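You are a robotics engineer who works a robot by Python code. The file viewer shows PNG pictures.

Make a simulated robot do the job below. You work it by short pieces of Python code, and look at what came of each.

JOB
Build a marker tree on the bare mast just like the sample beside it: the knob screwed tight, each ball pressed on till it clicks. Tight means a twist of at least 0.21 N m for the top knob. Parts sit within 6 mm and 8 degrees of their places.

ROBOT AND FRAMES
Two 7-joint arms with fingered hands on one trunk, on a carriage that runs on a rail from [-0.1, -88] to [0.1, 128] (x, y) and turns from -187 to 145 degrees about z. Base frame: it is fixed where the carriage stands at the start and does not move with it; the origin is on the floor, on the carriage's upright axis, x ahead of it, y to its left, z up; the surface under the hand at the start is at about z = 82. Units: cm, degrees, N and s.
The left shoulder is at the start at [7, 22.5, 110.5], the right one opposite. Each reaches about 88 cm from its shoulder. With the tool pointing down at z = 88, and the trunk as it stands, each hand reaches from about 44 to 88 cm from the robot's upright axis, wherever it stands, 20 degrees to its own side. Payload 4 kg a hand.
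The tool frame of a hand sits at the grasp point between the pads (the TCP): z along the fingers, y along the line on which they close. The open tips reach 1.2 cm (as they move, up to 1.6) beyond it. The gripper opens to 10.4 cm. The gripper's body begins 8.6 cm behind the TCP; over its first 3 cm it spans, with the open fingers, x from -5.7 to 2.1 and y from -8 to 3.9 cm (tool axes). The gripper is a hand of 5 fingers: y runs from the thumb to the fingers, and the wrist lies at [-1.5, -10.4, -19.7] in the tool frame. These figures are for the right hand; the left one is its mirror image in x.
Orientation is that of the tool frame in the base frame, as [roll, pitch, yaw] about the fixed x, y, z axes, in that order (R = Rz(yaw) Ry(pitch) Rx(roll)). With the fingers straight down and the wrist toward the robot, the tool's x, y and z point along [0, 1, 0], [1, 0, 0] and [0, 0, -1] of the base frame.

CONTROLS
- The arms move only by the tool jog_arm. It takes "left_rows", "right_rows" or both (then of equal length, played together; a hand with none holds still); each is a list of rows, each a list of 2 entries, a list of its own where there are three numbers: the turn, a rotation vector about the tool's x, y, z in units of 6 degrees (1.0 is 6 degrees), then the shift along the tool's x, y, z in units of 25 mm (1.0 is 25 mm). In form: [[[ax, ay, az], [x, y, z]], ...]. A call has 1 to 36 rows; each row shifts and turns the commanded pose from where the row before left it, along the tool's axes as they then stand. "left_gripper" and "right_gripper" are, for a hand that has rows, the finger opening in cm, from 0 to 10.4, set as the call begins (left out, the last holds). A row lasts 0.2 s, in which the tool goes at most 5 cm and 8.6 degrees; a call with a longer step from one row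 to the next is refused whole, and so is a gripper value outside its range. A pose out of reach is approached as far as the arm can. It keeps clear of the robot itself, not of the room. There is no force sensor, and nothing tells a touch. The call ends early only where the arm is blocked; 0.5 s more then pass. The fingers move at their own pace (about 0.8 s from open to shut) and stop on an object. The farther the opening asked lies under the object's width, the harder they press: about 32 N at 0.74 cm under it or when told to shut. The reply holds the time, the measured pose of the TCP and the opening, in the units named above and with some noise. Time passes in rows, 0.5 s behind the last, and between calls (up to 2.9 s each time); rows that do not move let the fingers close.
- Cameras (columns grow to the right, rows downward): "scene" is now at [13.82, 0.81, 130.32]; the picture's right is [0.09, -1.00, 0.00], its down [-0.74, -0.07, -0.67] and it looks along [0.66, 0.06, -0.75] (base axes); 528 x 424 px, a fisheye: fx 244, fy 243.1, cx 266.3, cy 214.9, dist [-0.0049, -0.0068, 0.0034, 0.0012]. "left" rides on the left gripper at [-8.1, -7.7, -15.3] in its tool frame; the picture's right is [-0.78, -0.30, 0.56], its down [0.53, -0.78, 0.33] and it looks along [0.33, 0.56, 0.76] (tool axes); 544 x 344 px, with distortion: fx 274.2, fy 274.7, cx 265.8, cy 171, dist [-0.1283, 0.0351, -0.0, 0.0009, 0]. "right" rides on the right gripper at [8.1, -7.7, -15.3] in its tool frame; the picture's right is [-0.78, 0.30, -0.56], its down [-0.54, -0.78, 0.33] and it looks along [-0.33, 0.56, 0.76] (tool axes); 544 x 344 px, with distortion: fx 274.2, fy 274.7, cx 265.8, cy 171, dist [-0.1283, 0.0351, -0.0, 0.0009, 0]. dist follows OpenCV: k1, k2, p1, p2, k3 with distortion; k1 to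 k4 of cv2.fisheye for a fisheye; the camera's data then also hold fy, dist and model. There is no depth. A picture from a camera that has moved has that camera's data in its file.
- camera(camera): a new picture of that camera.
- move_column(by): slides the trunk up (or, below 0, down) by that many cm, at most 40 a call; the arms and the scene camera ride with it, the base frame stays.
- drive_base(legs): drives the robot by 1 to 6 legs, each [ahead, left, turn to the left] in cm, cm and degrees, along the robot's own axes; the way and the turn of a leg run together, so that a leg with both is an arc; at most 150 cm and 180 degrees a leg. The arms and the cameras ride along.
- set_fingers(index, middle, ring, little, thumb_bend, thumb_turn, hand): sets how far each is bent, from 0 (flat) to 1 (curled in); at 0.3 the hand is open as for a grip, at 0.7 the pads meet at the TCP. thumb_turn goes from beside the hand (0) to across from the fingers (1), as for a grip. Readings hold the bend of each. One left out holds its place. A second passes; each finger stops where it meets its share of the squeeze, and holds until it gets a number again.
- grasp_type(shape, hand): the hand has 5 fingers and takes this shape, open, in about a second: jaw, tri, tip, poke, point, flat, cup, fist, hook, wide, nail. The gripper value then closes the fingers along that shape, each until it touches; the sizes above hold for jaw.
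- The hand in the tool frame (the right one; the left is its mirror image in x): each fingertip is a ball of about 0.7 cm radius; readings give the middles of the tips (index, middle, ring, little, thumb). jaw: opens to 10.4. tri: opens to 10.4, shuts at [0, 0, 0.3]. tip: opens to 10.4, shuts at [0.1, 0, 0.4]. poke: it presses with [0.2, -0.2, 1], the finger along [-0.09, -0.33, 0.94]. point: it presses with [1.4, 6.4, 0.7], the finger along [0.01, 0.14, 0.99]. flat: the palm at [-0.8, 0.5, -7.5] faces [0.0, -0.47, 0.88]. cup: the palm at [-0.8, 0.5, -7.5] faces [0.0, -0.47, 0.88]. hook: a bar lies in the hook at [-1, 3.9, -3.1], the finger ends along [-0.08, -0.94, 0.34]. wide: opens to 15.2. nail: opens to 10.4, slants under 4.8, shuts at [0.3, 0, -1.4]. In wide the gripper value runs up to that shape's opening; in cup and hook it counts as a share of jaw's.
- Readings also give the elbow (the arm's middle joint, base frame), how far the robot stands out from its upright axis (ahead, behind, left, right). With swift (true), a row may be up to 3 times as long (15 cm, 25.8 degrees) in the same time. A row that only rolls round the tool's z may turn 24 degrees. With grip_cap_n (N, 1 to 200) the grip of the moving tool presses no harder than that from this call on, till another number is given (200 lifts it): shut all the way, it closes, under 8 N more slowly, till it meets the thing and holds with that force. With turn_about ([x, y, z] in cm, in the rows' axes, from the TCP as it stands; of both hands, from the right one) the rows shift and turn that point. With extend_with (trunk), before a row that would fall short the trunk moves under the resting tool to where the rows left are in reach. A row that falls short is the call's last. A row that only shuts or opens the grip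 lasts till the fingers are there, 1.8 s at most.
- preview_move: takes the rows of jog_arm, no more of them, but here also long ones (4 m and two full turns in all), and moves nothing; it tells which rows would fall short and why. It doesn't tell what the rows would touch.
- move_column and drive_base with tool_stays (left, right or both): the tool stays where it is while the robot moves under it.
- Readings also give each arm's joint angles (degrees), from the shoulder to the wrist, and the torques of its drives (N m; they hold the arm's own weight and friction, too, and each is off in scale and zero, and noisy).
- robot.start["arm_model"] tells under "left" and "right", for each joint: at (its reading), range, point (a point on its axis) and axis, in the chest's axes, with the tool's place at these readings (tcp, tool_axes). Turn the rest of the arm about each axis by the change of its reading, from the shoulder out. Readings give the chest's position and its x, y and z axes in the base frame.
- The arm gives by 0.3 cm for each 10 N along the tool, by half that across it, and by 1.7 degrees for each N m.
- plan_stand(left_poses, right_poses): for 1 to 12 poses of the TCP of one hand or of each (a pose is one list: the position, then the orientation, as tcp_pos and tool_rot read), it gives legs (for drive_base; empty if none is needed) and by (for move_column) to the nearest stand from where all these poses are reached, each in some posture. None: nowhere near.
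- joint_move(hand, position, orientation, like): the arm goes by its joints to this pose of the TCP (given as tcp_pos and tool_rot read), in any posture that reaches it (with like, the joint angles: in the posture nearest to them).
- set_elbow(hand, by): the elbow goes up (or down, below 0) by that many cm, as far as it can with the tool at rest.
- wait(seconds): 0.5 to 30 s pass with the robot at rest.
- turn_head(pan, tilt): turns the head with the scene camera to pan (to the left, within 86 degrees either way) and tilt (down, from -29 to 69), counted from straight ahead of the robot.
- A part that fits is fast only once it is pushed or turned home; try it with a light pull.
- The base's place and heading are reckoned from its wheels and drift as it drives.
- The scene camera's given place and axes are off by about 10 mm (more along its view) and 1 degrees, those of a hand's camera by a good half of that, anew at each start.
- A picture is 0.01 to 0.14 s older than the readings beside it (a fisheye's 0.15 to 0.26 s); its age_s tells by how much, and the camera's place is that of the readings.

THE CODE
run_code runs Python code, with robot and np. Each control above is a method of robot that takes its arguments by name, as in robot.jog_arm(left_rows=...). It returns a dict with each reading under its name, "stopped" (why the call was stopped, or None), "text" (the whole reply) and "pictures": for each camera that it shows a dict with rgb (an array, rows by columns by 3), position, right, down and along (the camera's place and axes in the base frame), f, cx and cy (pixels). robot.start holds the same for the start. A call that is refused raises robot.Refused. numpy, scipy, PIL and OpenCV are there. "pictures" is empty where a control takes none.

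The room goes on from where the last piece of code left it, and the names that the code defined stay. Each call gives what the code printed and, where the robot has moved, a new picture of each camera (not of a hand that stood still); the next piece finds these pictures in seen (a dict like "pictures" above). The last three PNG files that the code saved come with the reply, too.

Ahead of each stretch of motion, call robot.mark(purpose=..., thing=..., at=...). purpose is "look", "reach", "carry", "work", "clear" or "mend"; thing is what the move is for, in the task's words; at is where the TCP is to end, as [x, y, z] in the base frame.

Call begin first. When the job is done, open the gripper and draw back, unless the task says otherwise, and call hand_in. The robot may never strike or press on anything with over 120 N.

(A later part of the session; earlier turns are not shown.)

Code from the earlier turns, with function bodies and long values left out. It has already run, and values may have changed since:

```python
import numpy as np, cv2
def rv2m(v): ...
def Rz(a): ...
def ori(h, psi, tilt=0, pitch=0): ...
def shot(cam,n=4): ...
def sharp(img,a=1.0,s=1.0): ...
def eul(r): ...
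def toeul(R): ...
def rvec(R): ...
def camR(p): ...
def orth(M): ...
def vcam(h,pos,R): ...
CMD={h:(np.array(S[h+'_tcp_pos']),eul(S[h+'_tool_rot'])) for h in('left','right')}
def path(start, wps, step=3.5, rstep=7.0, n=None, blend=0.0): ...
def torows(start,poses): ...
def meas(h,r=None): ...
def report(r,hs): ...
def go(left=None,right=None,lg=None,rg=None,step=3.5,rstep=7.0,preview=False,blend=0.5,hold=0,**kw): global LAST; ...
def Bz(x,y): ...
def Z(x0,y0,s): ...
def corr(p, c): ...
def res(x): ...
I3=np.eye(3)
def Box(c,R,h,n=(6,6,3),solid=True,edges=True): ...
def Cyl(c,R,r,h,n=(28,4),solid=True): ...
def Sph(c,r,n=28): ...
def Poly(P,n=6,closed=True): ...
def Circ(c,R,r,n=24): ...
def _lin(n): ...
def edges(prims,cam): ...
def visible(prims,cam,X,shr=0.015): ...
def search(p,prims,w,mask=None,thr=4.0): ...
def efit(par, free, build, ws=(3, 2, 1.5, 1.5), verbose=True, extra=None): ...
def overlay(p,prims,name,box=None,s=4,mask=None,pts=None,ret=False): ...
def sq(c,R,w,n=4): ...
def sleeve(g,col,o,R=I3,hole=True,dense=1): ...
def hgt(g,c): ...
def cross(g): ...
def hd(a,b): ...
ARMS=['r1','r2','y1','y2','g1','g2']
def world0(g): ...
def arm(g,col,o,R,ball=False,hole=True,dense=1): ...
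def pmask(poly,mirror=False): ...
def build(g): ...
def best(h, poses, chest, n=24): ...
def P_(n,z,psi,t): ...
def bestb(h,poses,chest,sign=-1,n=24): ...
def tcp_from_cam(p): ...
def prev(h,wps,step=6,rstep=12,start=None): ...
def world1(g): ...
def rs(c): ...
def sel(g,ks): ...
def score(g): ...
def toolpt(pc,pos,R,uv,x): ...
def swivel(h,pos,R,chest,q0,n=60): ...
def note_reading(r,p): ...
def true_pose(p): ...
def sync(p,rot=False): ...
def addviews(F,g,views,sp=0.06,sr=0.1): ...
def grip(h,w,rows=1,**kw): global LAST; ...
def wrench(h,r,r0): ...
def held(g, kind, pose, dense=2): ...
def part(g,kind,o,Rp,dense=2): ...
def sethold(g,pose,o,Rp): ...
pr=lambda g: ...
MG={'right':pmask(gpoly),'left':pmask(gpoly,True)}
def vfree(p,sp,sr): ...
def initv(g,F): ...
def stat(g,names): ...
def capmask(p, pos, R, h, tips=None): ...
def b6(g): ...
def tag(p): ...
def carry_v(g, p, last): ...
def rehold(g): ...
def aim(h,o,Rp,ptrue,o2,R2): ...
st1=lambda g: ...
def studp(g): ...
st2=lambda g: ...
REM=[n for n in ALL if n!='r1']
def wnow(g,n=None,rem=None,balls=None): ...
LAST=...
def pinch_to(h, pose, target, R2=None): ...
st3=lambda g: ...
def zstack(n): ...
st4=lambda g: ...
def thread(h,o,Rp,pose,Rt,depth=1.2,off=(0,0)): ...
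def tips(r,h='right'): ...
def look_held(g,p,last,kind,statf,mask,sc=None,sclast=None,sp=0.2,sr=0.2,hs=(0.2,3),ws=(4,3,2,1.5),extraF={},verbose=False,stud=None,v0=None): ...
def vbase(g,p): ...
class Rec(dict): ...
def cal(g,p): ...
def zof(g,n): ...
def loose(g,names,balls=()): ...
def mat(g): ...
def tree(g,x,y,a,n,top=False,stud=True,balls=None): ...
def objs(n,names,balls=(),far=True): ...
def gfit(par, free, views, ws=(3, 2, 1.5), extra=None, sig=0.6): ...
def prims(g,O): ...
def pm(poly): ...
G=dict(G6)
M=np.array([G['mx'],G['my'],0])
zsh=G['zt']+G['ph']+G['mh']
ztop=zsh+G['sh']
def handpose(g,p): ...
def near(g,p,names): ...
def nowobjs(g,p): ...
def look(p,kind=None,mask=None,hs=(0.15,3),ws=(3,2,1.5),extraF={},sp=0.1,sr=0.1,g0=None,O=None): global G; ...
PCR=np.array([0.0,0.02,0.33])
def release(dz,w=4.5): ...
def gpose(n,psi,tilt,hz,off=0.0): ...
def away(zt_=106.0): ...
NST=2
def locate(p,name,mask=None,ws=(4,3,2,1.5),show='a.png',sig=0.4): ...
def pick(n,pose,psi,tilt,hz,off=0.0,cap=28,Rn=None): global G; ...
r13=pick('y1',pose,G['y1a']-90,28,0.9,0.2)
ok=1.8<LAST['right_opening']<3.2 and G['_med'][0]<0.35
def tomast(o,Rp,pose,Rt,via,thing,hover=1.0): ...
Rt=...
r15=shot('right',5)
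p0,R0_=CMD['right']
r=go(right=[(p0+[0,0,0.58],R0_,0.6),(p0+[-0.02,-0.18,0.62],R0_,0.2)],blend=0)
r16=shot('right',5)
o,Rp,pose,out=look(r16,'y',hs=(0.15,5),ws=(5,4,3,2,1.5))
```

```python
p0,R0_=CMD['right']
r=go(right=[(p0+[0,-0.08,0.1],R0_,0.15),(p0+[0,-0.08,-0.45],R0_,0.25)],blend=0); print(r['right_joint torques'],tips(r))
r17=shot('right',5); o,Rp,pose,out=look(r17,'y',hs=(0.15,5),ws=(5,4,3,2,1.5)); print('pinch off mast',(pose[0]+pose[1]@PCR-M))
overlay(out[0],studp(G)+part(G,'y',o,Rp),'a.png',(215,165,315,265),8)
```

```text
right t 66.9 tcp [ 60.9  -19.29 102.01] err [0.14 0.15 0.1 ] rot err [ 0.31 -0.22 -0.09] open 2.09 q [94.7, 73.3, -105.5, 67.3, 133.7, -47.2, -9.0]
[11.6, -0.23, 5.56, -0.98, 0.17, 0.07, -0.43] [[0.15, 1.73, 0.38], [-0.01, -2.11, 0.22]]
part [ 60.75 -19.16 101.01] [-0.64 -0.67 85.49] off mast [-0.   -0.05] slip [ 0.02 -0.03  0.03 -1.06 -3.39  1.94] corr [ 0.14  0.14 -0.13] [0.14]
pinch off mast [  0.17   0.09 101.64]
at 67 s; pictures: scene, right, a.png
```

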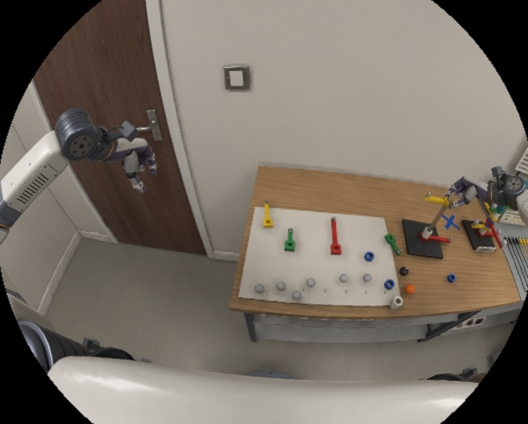

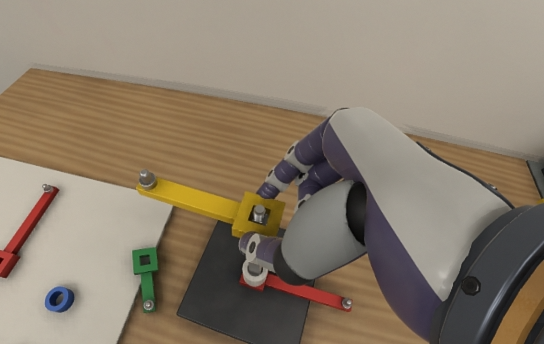

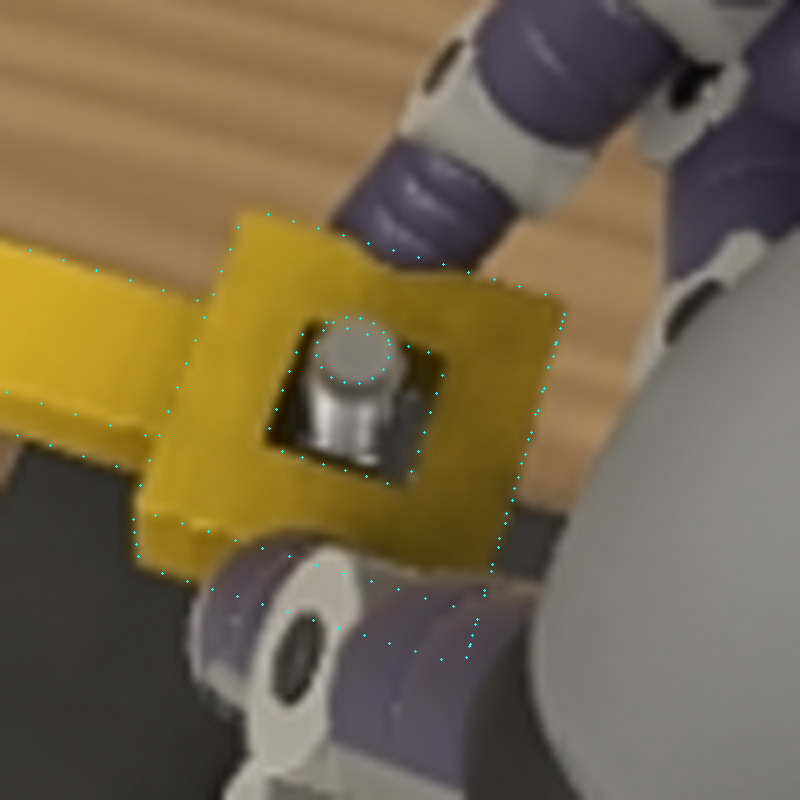

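```python
robot.mark(purpose='carry',thing='yellow arm',at=(CMD['right'][0]-[0,0,o[2]-zstack(2)]).tolist())
p0,R0_=CMD['right']
r=go(right=[(p0+[0,0.02,-3],R0_,0.7)],blend=0); print(r['right_joint torques'],tips(r))
r18=shot('right',5); o,Rp,pose,out=look(r18,'y',hs=(0.15,5),ws=(5,4,3,2,1.5)); print('pinch off mast',(pose[0]+pose[1]@PCR-M))
```

```text
right t 68.5 tcp [ 60.88 -19.25  98.94] err [0.12 0.17 0.03] rot err [ 0.21 -0.21 -0.19] open 2.09 q [89.7, 72.5, -104.5, 66.1, 136.7, -44.5, -12.9]
[12.45, 1.41, 5.6, -0.78, 0.16, 0.31, -0.37] [[0.15, 1.73, 0.38], [-0.01, -2.11, 0.22]]
part [ 60.79 -19.12  97.83] [-0.5   0.14 85.83] off mast [ 0.05 -0.01] slip [ 0.02 -0.03 -0.09  0.12  0.72  0.32] corr [ 0.08  0.07 -0.03] [0.14]
pinch off mast [ 0.19  0.11 98.54]
at 68 s; pictures: scene, right
```

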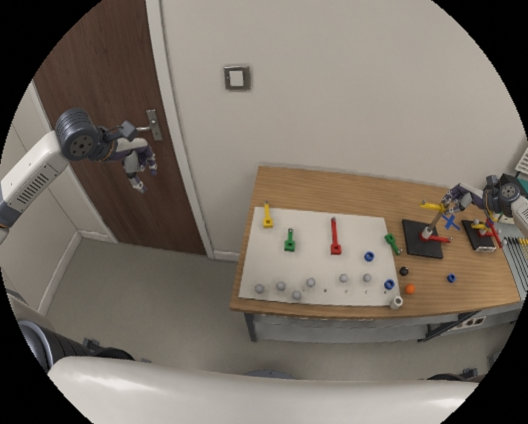

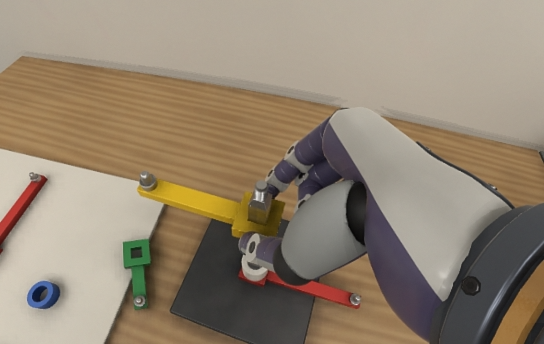

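```python
def slide(o,gap=0.25,d=(0,0),step=1.5):
    p0,R0_=CMD['right']; dz=o[2]-zstack(NST)-gap; d=np.r_[d,0]
    r=go(right=[(p0+d-[0,0,max(dz-0.9,0.01)],R0_,step),(p0+d-[0,0,dz],R0_,0.7)],blend=0); print(r['right_joint torques'],tips(r)); return r
r=slide(o,d=(-0.03,0.02))
r19=shot('right',5); o,Rp,pose,out=look(r19,'y',hs=(0.15,5),ws=(4,3,2,1.5)); print(zstack(NST))
overlay(out[0],out[1],'a.png',(100,40,380,344),4,MG['right'])
```

```text
right t 70.4 tcp [ 60.86 -19.3   89.47] err [0.13 0.1  0.1 ] rot err [ 0.21 -0.21 -0.19] open 2.09 q [71.1, 67.4, -95.4, 58.4, 145.7, -39.4, -26.0]
[12.83, 6.37, 5.09, -0.06, 0.37, 0.11, -0.31] [[0.15, 1.73, 0.38], [0.08, -1.95, 0.27]]
part [ 60.74 -19.15  88.5 ] [-0.09  0.14 84.88] off mast [-0.01 -0.03] slip [ 0.    0.03  0.12  0.43 -0.11 -0.96] corr [ 0.1   0.21 -0.02] [0.14]
88.0424543067915
at 70 s; pictures: scene, right, a.png
```

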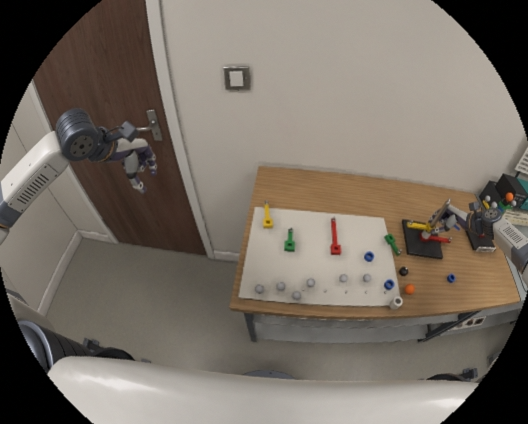

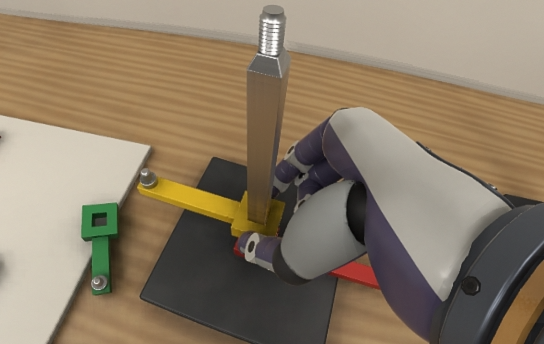

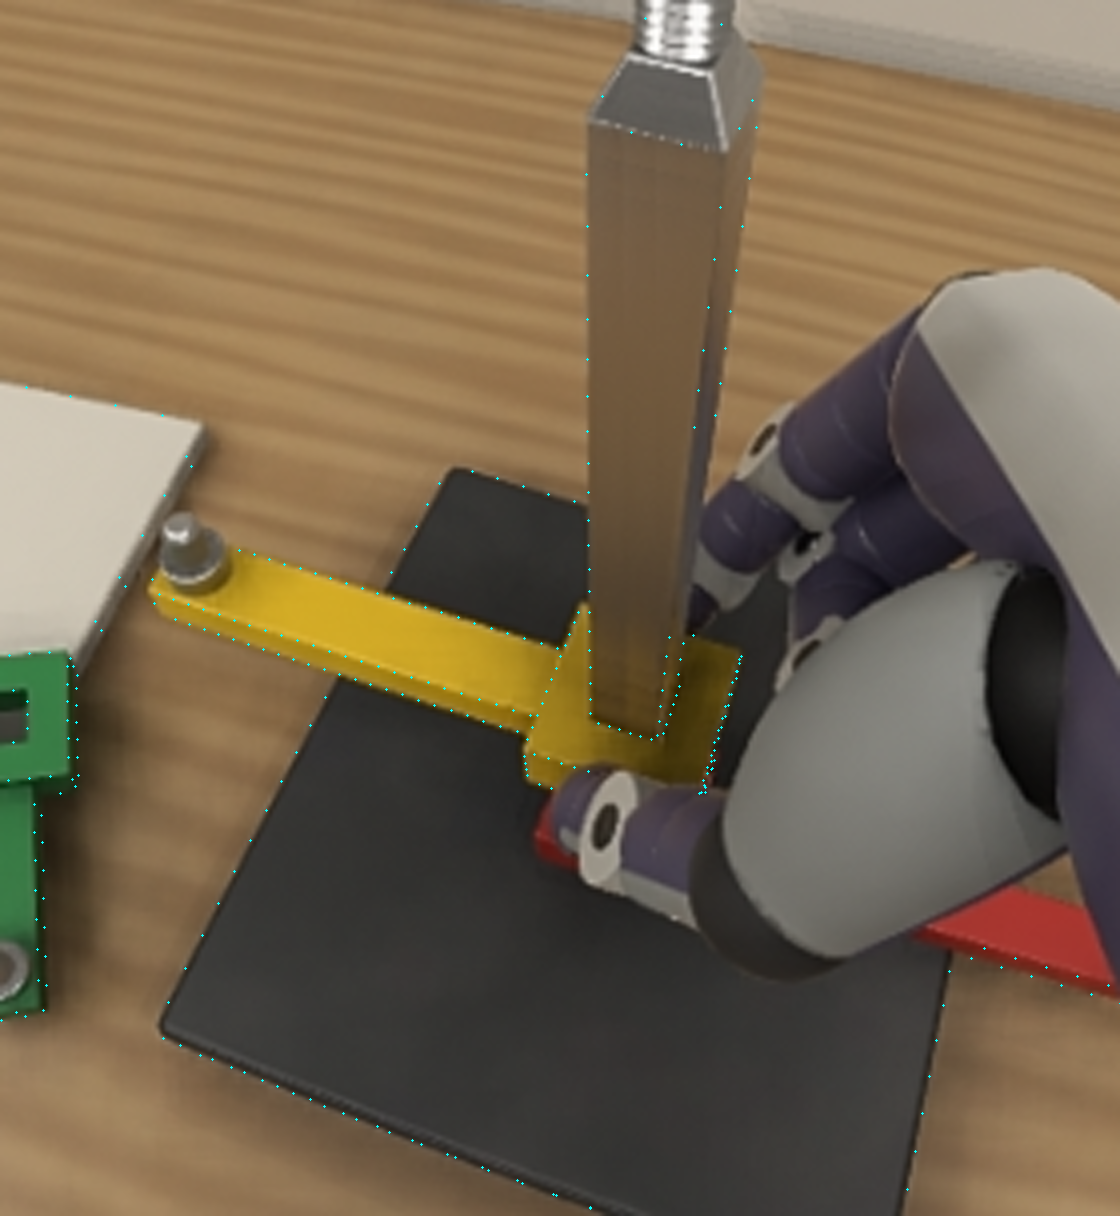

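```python
r=release(0.38); NST=3
pg,Rg,c=gpose('b1',-6,26,0.88)
robot.mark(purpose='reach',thing='blue sleeve',at=pg.tolist())
r=go(right=away()+[(np.array([58,-11,106.5]),Rg,4.2),(pg+[0.5,-2,8],Rg,4.2),(pg+[0,0,2.4],Rg,2.5)])
r20=shot('right',5); sc15=shot('scene',4)
pose=locate(r20,'b1')
overlay(cal(G,sc15),prims(G,objs(NST,REM)),'b.png',(380,180,500,290),7)
```

```text
right t 71.4 tcp [ 60.79 -19.3   88.85] err [ 0.06  0.1  -0.14] rot err [ 0.22 -0.04  0.11] open 4.65 q [70.4, 67.2, -95.2, 58.1, 146.1, -39.3, -26.6]
right t 75.1 tcp [51.82  3.67 86.58] err [-0.03  0.15  0.07] rot err [ 0.27 -0.3   0.07] open 4.63 q [70.4, 70.8, -102.8, 111.1, 35.6, -25.5, 87.4]
corr [-0.09 -0.03  0.09] [0.16]
b1 moved [-0.01 -0.04]
at 75 s; pictures: scene, right, a.png, b.png
```

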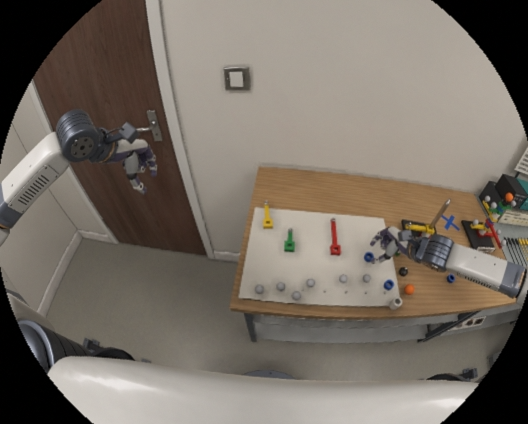

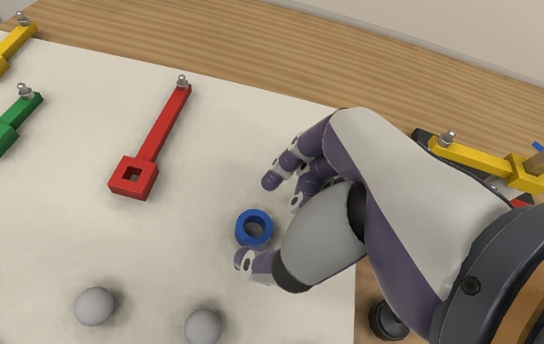

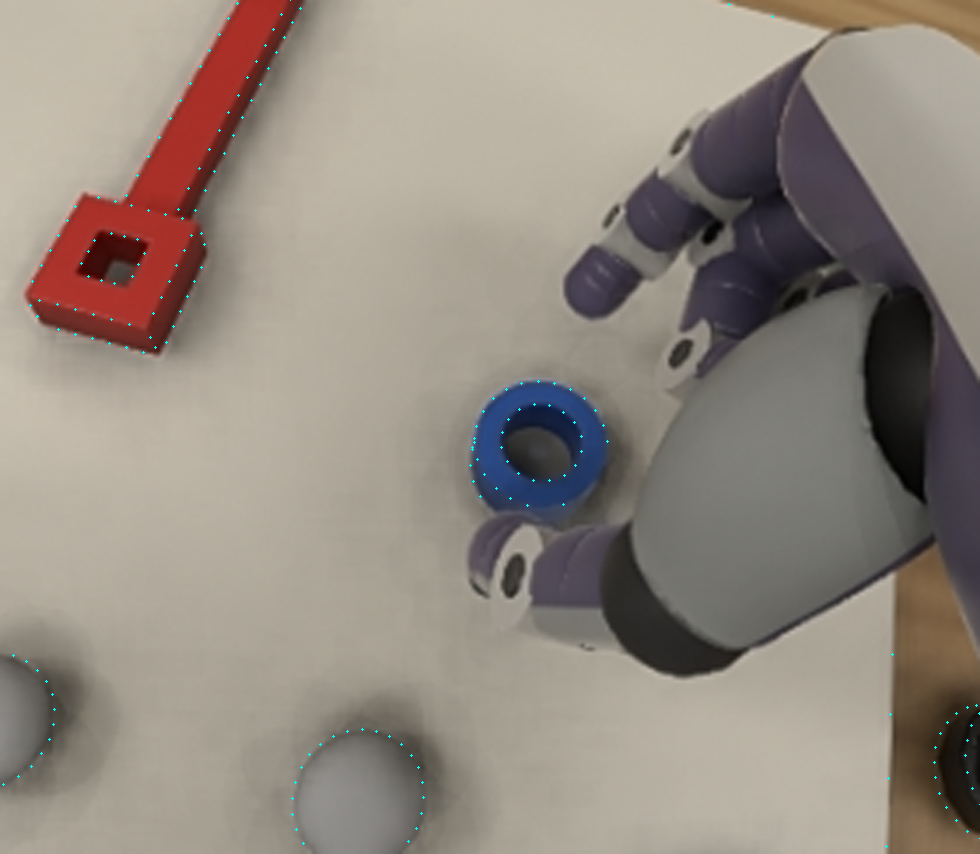

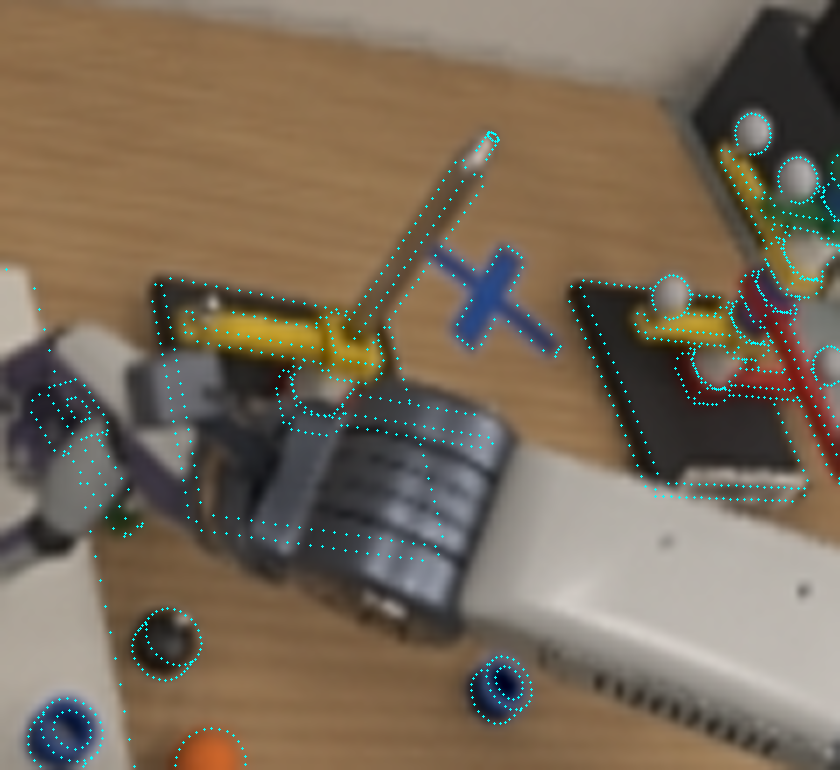

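```python
def good(): return 1.7<LAST['right_opening']<3.2 and G['_med'][0]<0.35
def stage1(kind,o,Rp,pose,Rt,off=(0,0),gap=0.25):
    tp,tR=aim('right',o,Rp,pose[0],M+[off[0],off[1],ztop+0.25],Rt)
    r=go(right=[(tp,tR,0.8),(tp-[0,0,ztop+0.25-zsh-gap],tR,0.7)],blend=0,rstep=4); print(r['right_joint torques'],tips(r))
    p=shot('right',5); o,Rp,pose,out=look(p,kind,hs=(0.1,3))
    overlay(out[0],studp(G)+part(G,kind,o,Rp),'c.png',(215,165,315,265),8)
    return o,Rp,pose
r21=pick('b1',pose,-6,26,0.88,cap=24)
o,Rp,pose,out=look(r21,'b',hs=(0.2,1.5),ws=(4,3,2,1.5)); print('centre in tool',G['_ho']+G['_hR']@[0,0,0.88])
overlay(out[0],out[1],'a.png',(215,165,315,265),6,MG['right'])
if good():
    r=tomast(o,Rp,pose,I3,lambda tp,tR:[(tp+[-2.5,7,0.5],tR,4.0),(tp+[0,0.5,1.2],tR,3.0)],'blue sleeve')
    r22=shot('right',5); o,Rp,pose,out=look(r22,'b',hs=(0.1,3),ws=(4,3,2,1.5))
    if good() and np.linalg.norm(o[:2]-M[:2])<0.6: o,Rp,pose=stage1('b',o,Rp,pose,Rz(toeul(Rp)[2]))
```

```text
right t 76.1 tcp [51.71  3.6  84.06] err [-0.19  0.1  -0.03] rot err [-0.1  -0.11  0.08] open 4.63 q [67.5, 69.4, -102.1, 108.9, 32.8, -24.7, 89.0]
tips [[0.05, 2.93, 0.49], [-0.04, -3.08, 0.29]] [12.25, 4.57, 5.99, 2.72, -0.27, 0.48, -0.26]
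right t 77.9 tcp [51.71  3.58 84.1 ] err [-0.19  0.08  0.01] rot err [-0.1  -0.11  0.08] open 1.81 q [67.5, 69.4, -102.0, 108.9, 32.8, -24.8, 89.0]
[[-0.02, 1.47, 0.47], [-0.16, -2.17, 0.28]]
part [51.81  3.78 82.91] [-0.53 -0.23 -0.01] off mast [-8.93 22.89] slip [-0.03  0.03 -0.07 -0.45 -0.22  0.  ] corr [-0.07  0.06  0.04] [0.17]
centre in tool [ 0.07 -0.16  0.4 ]
right t 80.8 tcp [ 60.86 -19.31 105.6 ] err [0.02 0.09 0.08] rot err [-0.07  0.14  0.13] open 1.76 q [92.1, 74.9, -93.0, 72.6, 114.6, -51.5, 4.0]
part [ 60.89 -19.   104.16] [ 1.4   1.69 -0.03] off mast [0.14 0.12] slip [ 0.08  0.12 -0.02  1.28  1.41  0.  ] corr [ 0.06  0.09 -0.11] [0.15]
right t 82.0 tcp [ 60.61 -19.36 103.54] err [-0.05  0.13 -0.04] rot err [0.14 0.05 0.1 ] open 1.76 q [89.3, 76.2, -93.2, 74.8, 114.5, -46.7, 2.7]
[12.85, -0.18, 6.76, 0.45, 0.6, 0.84, -0.25] [[-0.02, 1.47, 0.47], [0.11, -2.02, 0.3]]
part [ 60.75 -19.05 102.14] [ 0.5  -0.49 -0.07] off mast [-0.    0.06] slip [ 0.02 -0.05 -0.03  0.23 -0.48  0.  ] corr [ 0.04  0.23 -0.05] [0.15]
at 82 s; pictures: scene, right, a.png, c.png
```

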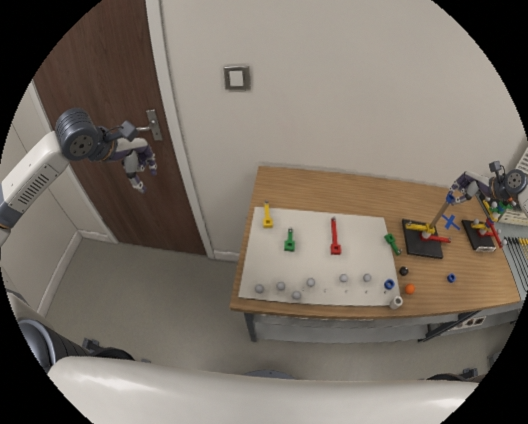

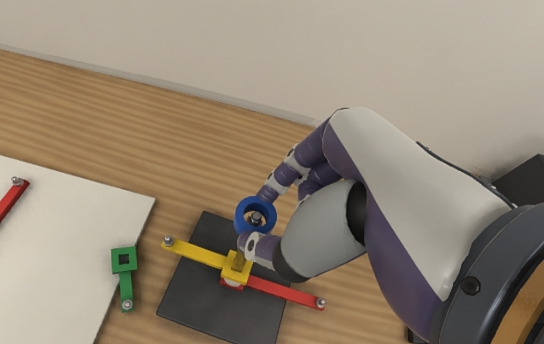

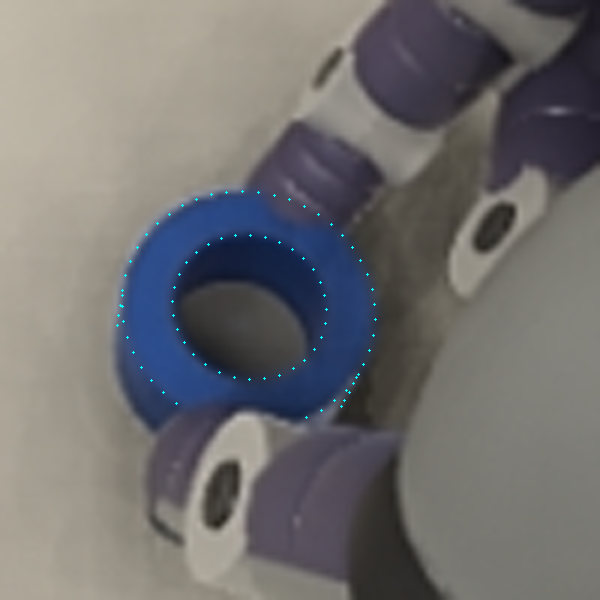

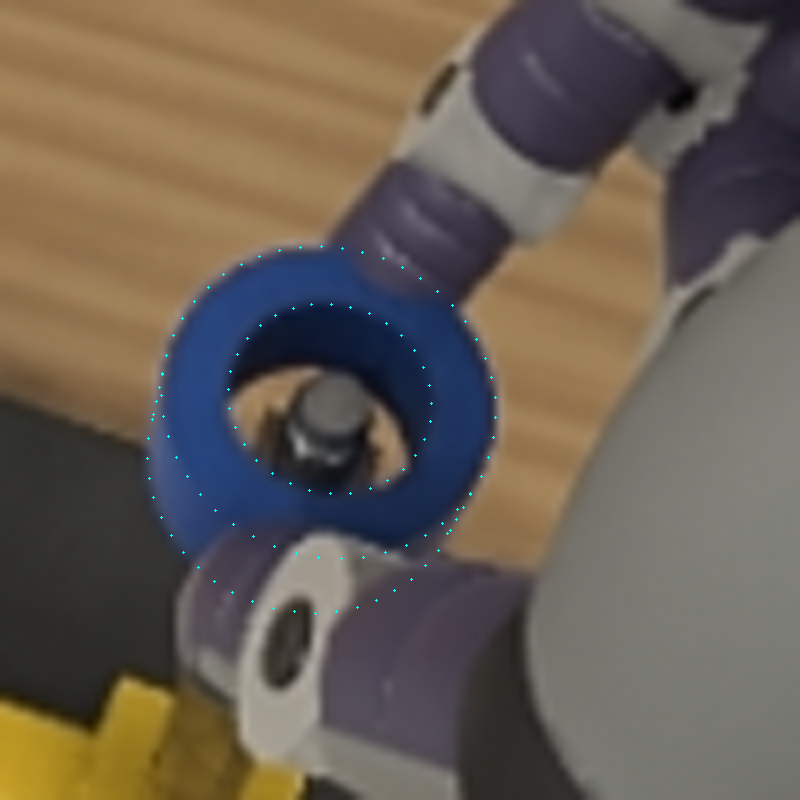

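```python
def stage2(kind,o,Rp,pose,Rt=None,depth=1.6,off=(0,0),gain=1.0):
    Rt=Rp if Rt is None else Rt
    tgt=o+gain*(np.r_[M[:2]+off,o[2]]-o)
    tp,tR=aim('right',o,Rp,pose[0],tgt-[0,0,0.1],Rt)
    r=go(right=[(tp,tR,0.3),(tp-[0,0,o[2]-0.1-zsh+depth],tR,0.5)],blend=0,rstep=3); print(r['right_joint torques'],tips(r))
    p=shot('right',5); o,Rp,pose,out=look(p,kind,hs=(0.12,4),ws=(4,3,2,1.5))
    free=(meas('right')[0]-CMD['right'][0])[2]<0.27 and o[2]<zsh-depth+0.35
    overlay(out[0],studp(G)+part(G,kind,o,Rp),'c.png',(215,165,315,265),6)
    print('free' if free else 'HELD UP'); return o,Rp,pose,free
o,Rp,pose,free=stage2('b',o,Rp,pose,off=(0.02,0))
if free:
    r=slide(o,d=(-0.03,0))
    r23=shot('right',5); o,Rp,pose,out=look(r23,'b',hs=(0.15,5),ws=(4,3,2,1.5)); print(zstack(NST))
    overlay(out[0],out[1],'a.png',(120,120,340,320),4,MG['right'])
```

```text
right t 83.3 tcp [ 60.67 -19.36 101.8 ] err [-0.01  0.19  0.01] rot err [0.24 0.04 0.1 ] open 1.76 q [87.0, 75.8, -93.2, 74.3, 115.8, -44.6, 1.1]
[12.39, 0.62, 6.38, 0.21, 0.49, 0.63, -0.3] [[-0.02, 1.47, 0.47], [0.11, -2.02, 0.3]]
part [ 60.85 -19.13 100.32] [ 0.95 -0.43 -0.06] off mast [ 0.1  -0.02] slip [ 0.02 -0.   -0.03  0.32  0.17  0.  ] corr [-0.06  0.09  0.02] [0.15]
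free
right t 85.6 tcp [ 60.65 -19.5   91.13] err [ 0.    0.05 -0.04] rot err [ 0.23 -0.05 -0.04] open 1.77 q [75.8, 71.8, -96.7, 68.9, 128.5, -32.9, -12.6]
[11.64, 4.23, 5.17, -0.05, 0.29, 0.1, -0.35] [[0.04, 1.59, 0.37], [0.08, -1.94, 0.32]]
part [ 60.86 -19.13  89.87] [-0.67 -0.76 -0.15] off mast [ 0.12 -0.01] slip [ 0.04 -0.03  0.02 -1.54 -0.33  0.  ] corr [-0.03  0.16  0.  ] [0.18]
89.44825004377081
at 86 s; pictures: scene, right, c.png, a.png
```

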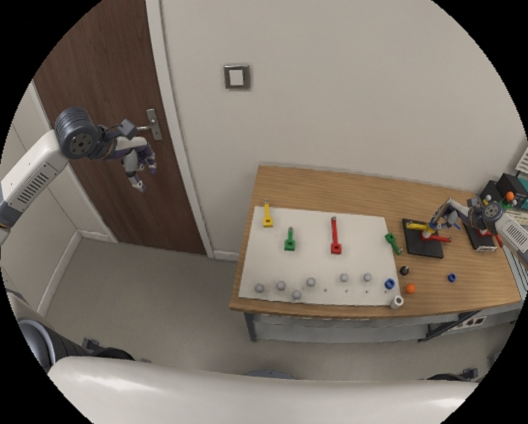

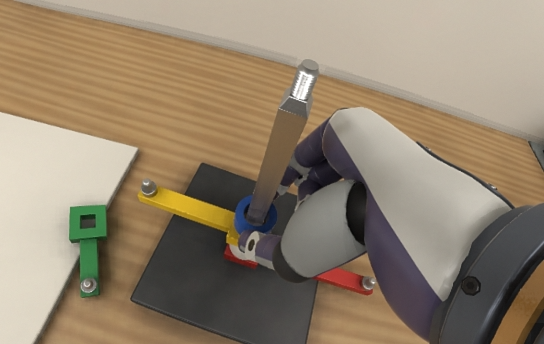

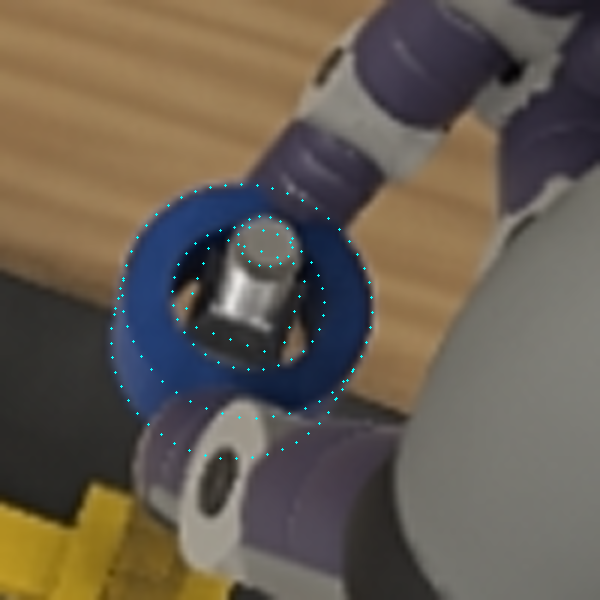

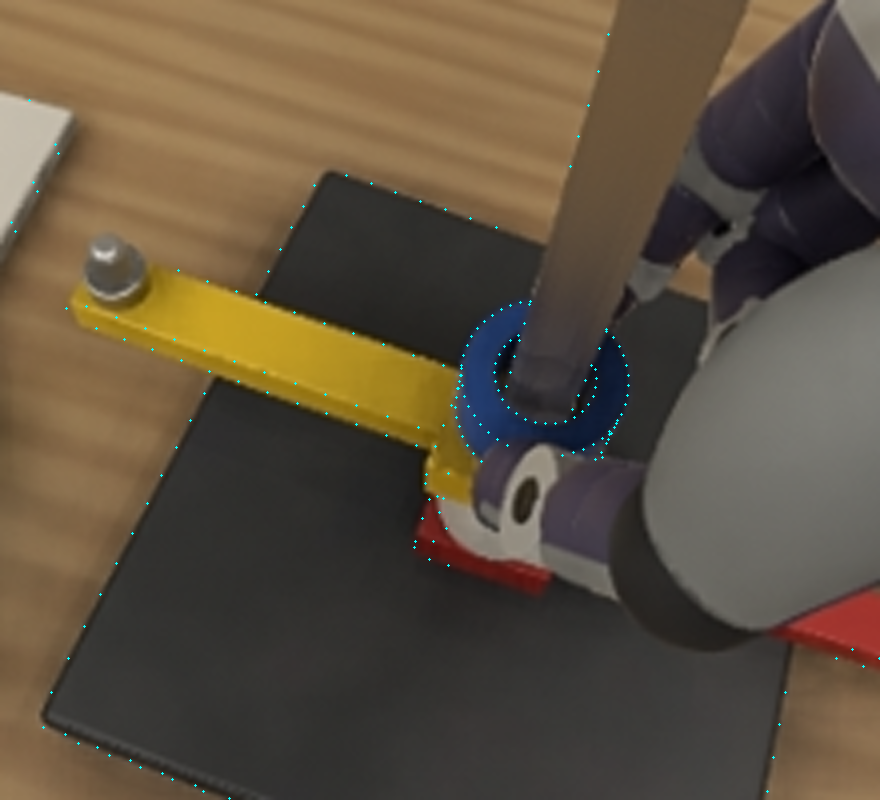

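```python
_vis0=visible
def visible(prims,cam,X,shr=0.015):
    vis=_vis0([p for p in prims if 'ri' not in p],cam,X,shr); d=X-cam; L=np.linalg.norm(d,axis=1); d=d/L[:,None]
    with np.errstate(all='ignore'):
      for p in prims:
        if 'ri' not in p: continue
        o=p['R'].T@(cam-p['c']); dl=d@p['R']
        aa=dl[:,0]**2+dl[:,1]**2; b=(dl[:,:2]@o[:2])/aa; sq_=np.sqrt(b*b-(o[:2]@o[:2]-(p['r']-shr)**2)/aa); h=p['h']-shr; za=(-h-o[2])/dl[:,2]; zb=(h-o[2])/dl[:,2]
        t0=np.maximum(-b-sq_,np.minimum(za,zb)); t1=np.minimum(np.minimum(-b+sq_,np.maximum(za,zb)),L)
        rr=lambda t:np.linalg.norm(o[:2]+dl[:,:2]*t[:,None],axis=1)
        vis&=~((t0<t1)&((rr(t0)>p['ri']+shr)|(rr(t1)>p['ri']+shr)))
    return vis
def part(g,kind,o,R,dense=2):
    if kind in 'wb':
        P=sleeve(g,kind,o,R,dense=dense); P[0]['ri']=g['si']; return P+[Circ(o,R,g['si'],32)]
    if kind in 'ryg':
        P=arm(g,kind,o,R,hole=False,dense=dense); P[0]['solid']=False; a,b,h=g['hw'],g['ow'],g['hh']/2; c=o+R@[0,0,h]
        P.append(Box(c,R,[b,b,h],(7,7,3),solid=False))
        for s in(-1,1): P+=[Box(c+R@[s*(a+b)/2,0,0],R,[(a-b)/2,a,h],edges=False),Box(c+R@[0,s*(a+b)/2,0],R,[a,(a-b)/2,h],edges=False)]
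        return P
pg,Rg,c=gpose('r2',G['r2a']+90,31,0.88,0.2)
wps=away()+[(np.array([57,-9,106.5]),ori('right',15,28),4.2),(pg+[0,-3,10],ori('right',80,31),4.2),(pg+[0,0,2.5],Rg,2.5)]
prev('right',wps+[(pg,Rg),(pg+[0,0,5],Rg),(np.array([56,2,104.]),ori('right',10,29)),(np.array([59,-11,107.]),ori('right',-70,27)),(M+[0,0,106],ori('right',-96,26)),(M+[0,0,92],ori('right',-96,26))],8,15)
r=release(0.3); NST=4
robot.mark(purpose='reach',thing='red arm',at=pg.tolist())
r=go(right=away()+wps[2:])
r24=shot('right',5); pose=locate(r24,'r2')
```

```text
33 every row is in reach
right fingertips at the last pose, as now bent (base frame): [[60.7, -20.6, 91.7], [57.4, -18.4, 96.9], [55.6, -18.1, 96.9], [54.4, -17.9, 96.8], [61.1, -17.2, 91.8]]
right t 86.5 tcp [ 60.6  -19.43  90.84] err [-0.05  0.12 -0.03] rot err [0.14 0.05 0.1 ] open 4.45 q [75.3, 71.7, -96.6, 68.7, 128.8, -32.7, -13.0]
right t 91.2 tcp [53.9  14.33 86.71] err [-0.16  0.11  0.11] rot err [0.26 0.3  0.18] open 4.61 q [72.8, 26.5, -94.0, 48.2, 132.2, -85.3, -66.6]
corr [ 0.03 -0.09 -0.07] [0.11]
r2 moved [ 0.    0.03 -0.25]
at 91 s; pictures: scene, right, a.png
```

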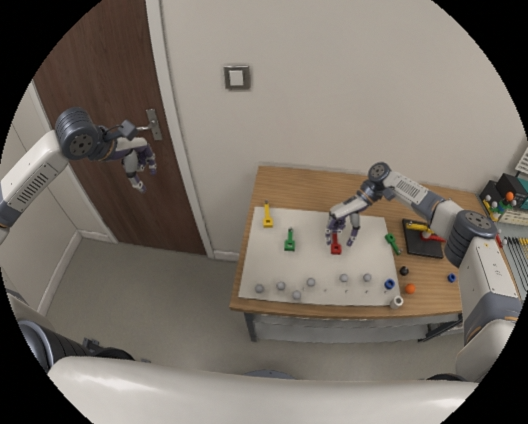

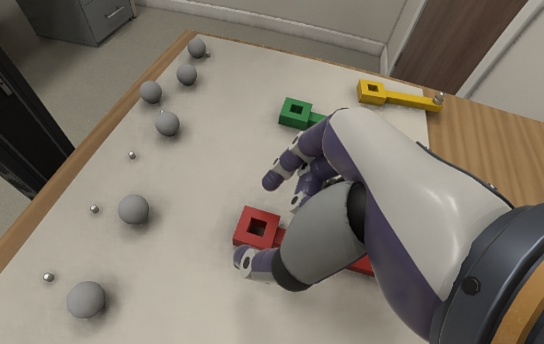

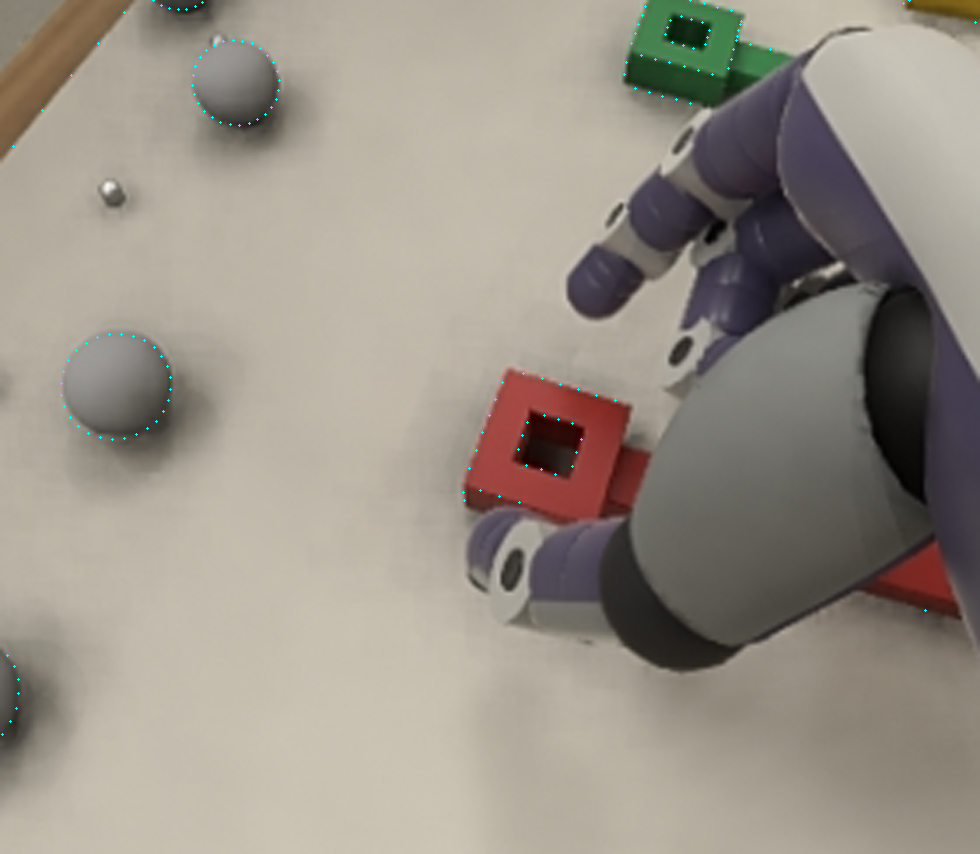

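```python
r25=pick('r2',pose,G['r2a']+90,31,0.84,0.2,cap=30)
o,Rp,pose,out=look(r25,'r',hs=(0.2,1.5),ws=(4,3,2,1.5)); print('centre in tool',G['_ho']+G['_hR']@[0,0,0.84])
overlay(out[0],out[1],'a.png',(215,165,385,285),6,MG['right'])
if good():
    Rt=Rz(G['ma']+180)
    r=tomast(o,Rp,pose,Rt,lambda tp,tR:[(np.array([56,2,103.5]),ori('right',10,31),4.0),(np.array([59.5,-12,107.]),ori('right',-72,31),4.0),(tp+[0,0.5,1.3],tR,3.0)],'red arm')
    r26=shot('right',5); sc16=shot('scene',5); l14=shot('left',3)
    o,Rp,pose,out=look(r26,'r',hs=(0.15,6),ws=(5,4,3,2,1.5))
    overlay(out[0],out[1],'b.png',(190,150,400,344),6,MG['right']); overlay(cal(G,sc16),out[1],'c.png',(400,160,510,260),8)
```

```text
right t 92.2 tcp [54.3  14.29 84.23] err [ 0.02 -0.04  0.19] rot err [0.34 0.08 0.14] open 4.61 q [70.5, 24.0, -93.6, 43.3, 130.9, -85.1, -69.5]
tips [[0.01, 3.03, 0.4], [0.09, -2.92, 0.28]] [21.1, 0.74, 4.93, 1.12, 0.95, -0.23, -0.28]
right t 94.0 tcp [54.29 14.29 84.23] err [ 0.01 -0.04  0.19] rot err [0.34 0.08 0.14] open 2.47 q [70.5, 24.0, -93.6, 43.4, 130.9, -85.0, -69.5]
[[0.14, 1.87, 0.3], [0.04, -1.9, 0.16]]
part [53.8  14.43 82.99] [ 0.62 -0.04  1.59] off mast [-6.95 33.54] slip [ 0.08  0.05  0.1   0.5  -0.07  1.94] corr [ 0.01  0.03 -0.04] [0.14]
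centre in tool [0.28 0.12 0.43]
right t 100.7 tcp [ 60.27 -18.85 105.37] err [-0.05  0.05 -0.02] rot err [-0.13 -0.25 -0.  ] open 2.4 q [100.5, 65.7, -104.4, 99.4, 47.7, -90.3, 143.6]
part [ 60.99 -19.1  104.32] [ -0.82   3.13 173.03] off mast [0.25 0.02] slip [ 0.   -0.01  0.06 -0.67  2.86 -1.03] corr [ 0.11  0.01 -0.01] [0.21]
at 101 s; pictures: scene, right, a.png, b.png, c.png
```

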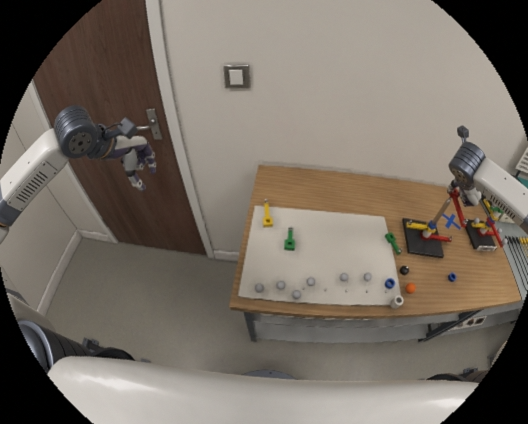

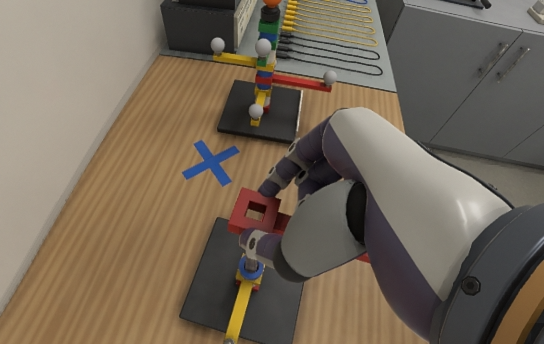

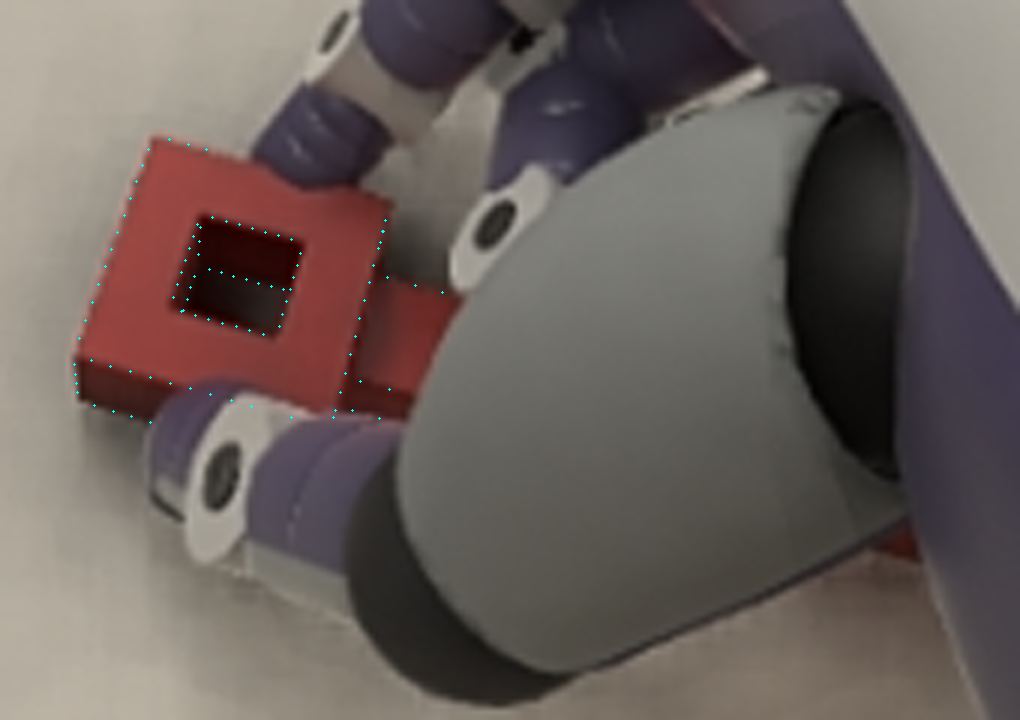

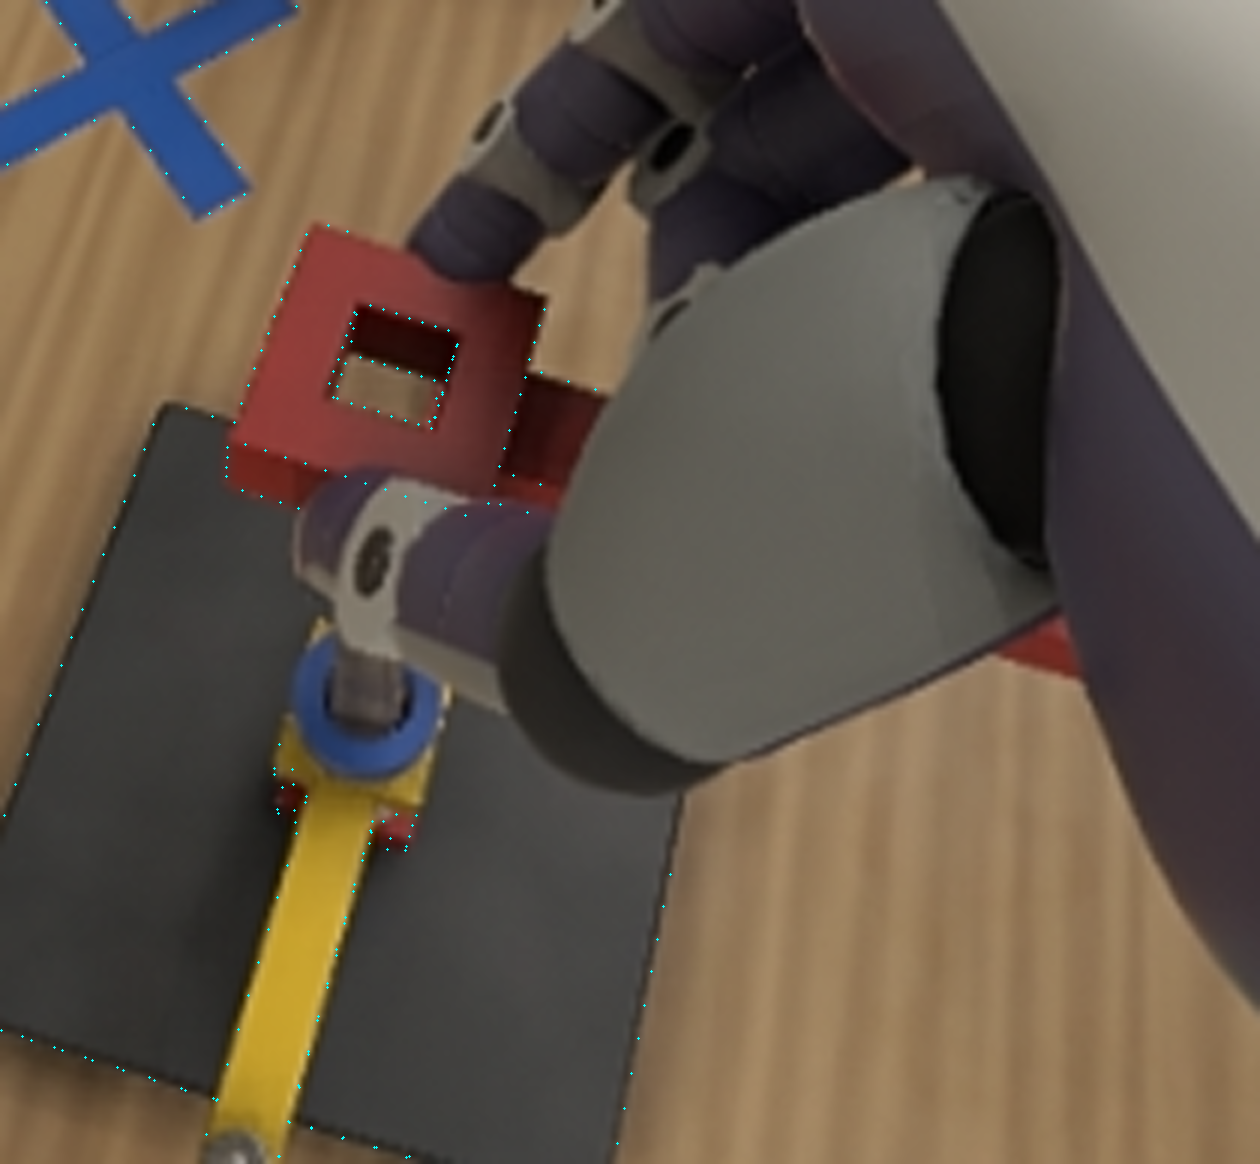

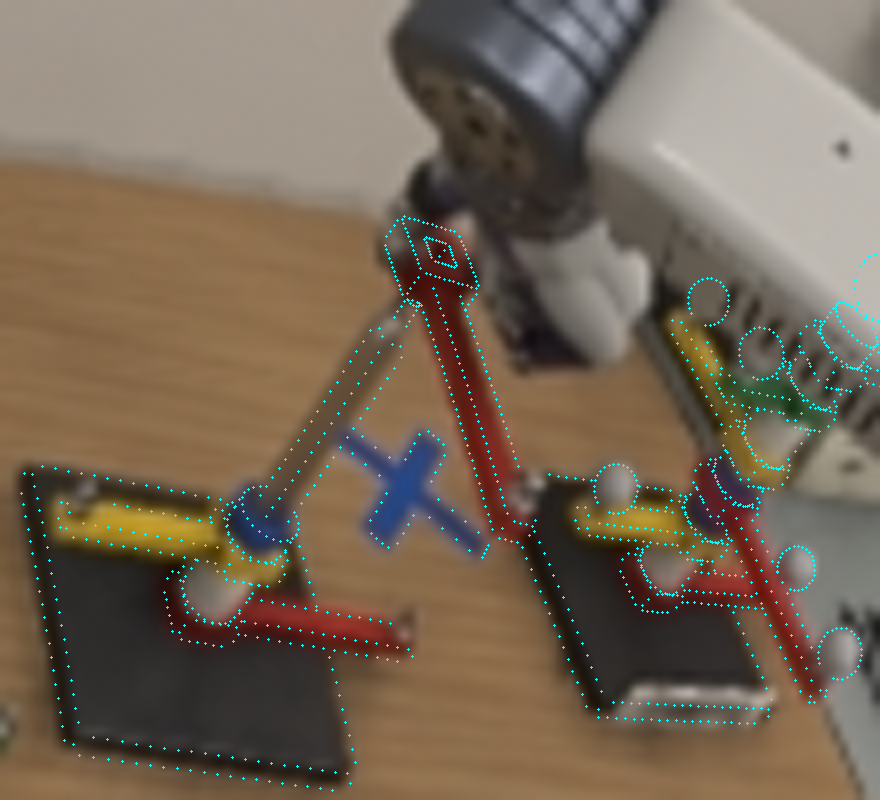

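```python
o,Rp,pose=stage1('r',o,Rp,pose,Rt)
```

```text
right t 101.8 tcp [ 60.27 -18.96 103.4 ] err [ 0.15 -0.04  0.1 ] rot err [-0.    0.02  0.17] open 2.4 q [100.3, 64.7, -107.1, 98.0, 49.0, -89.0, 141.9]
[14.78, -1.83, 6.45, 0.06, -1.03, -0.02, -0.19] [[0.07, 2.0, 0.22], [0.1, -1.82, 0.22]]
part [ 60.7  -19.08 102.21] [  0.18  -0.14 174.72] off mast [-0.05  0.03] slip [-0.   -0.    0.    0.18  0.14  0.32] corr [ 0.11  0.06 -0.02] [0.21]
at 102 s; pictures: scene, right, c.png
```

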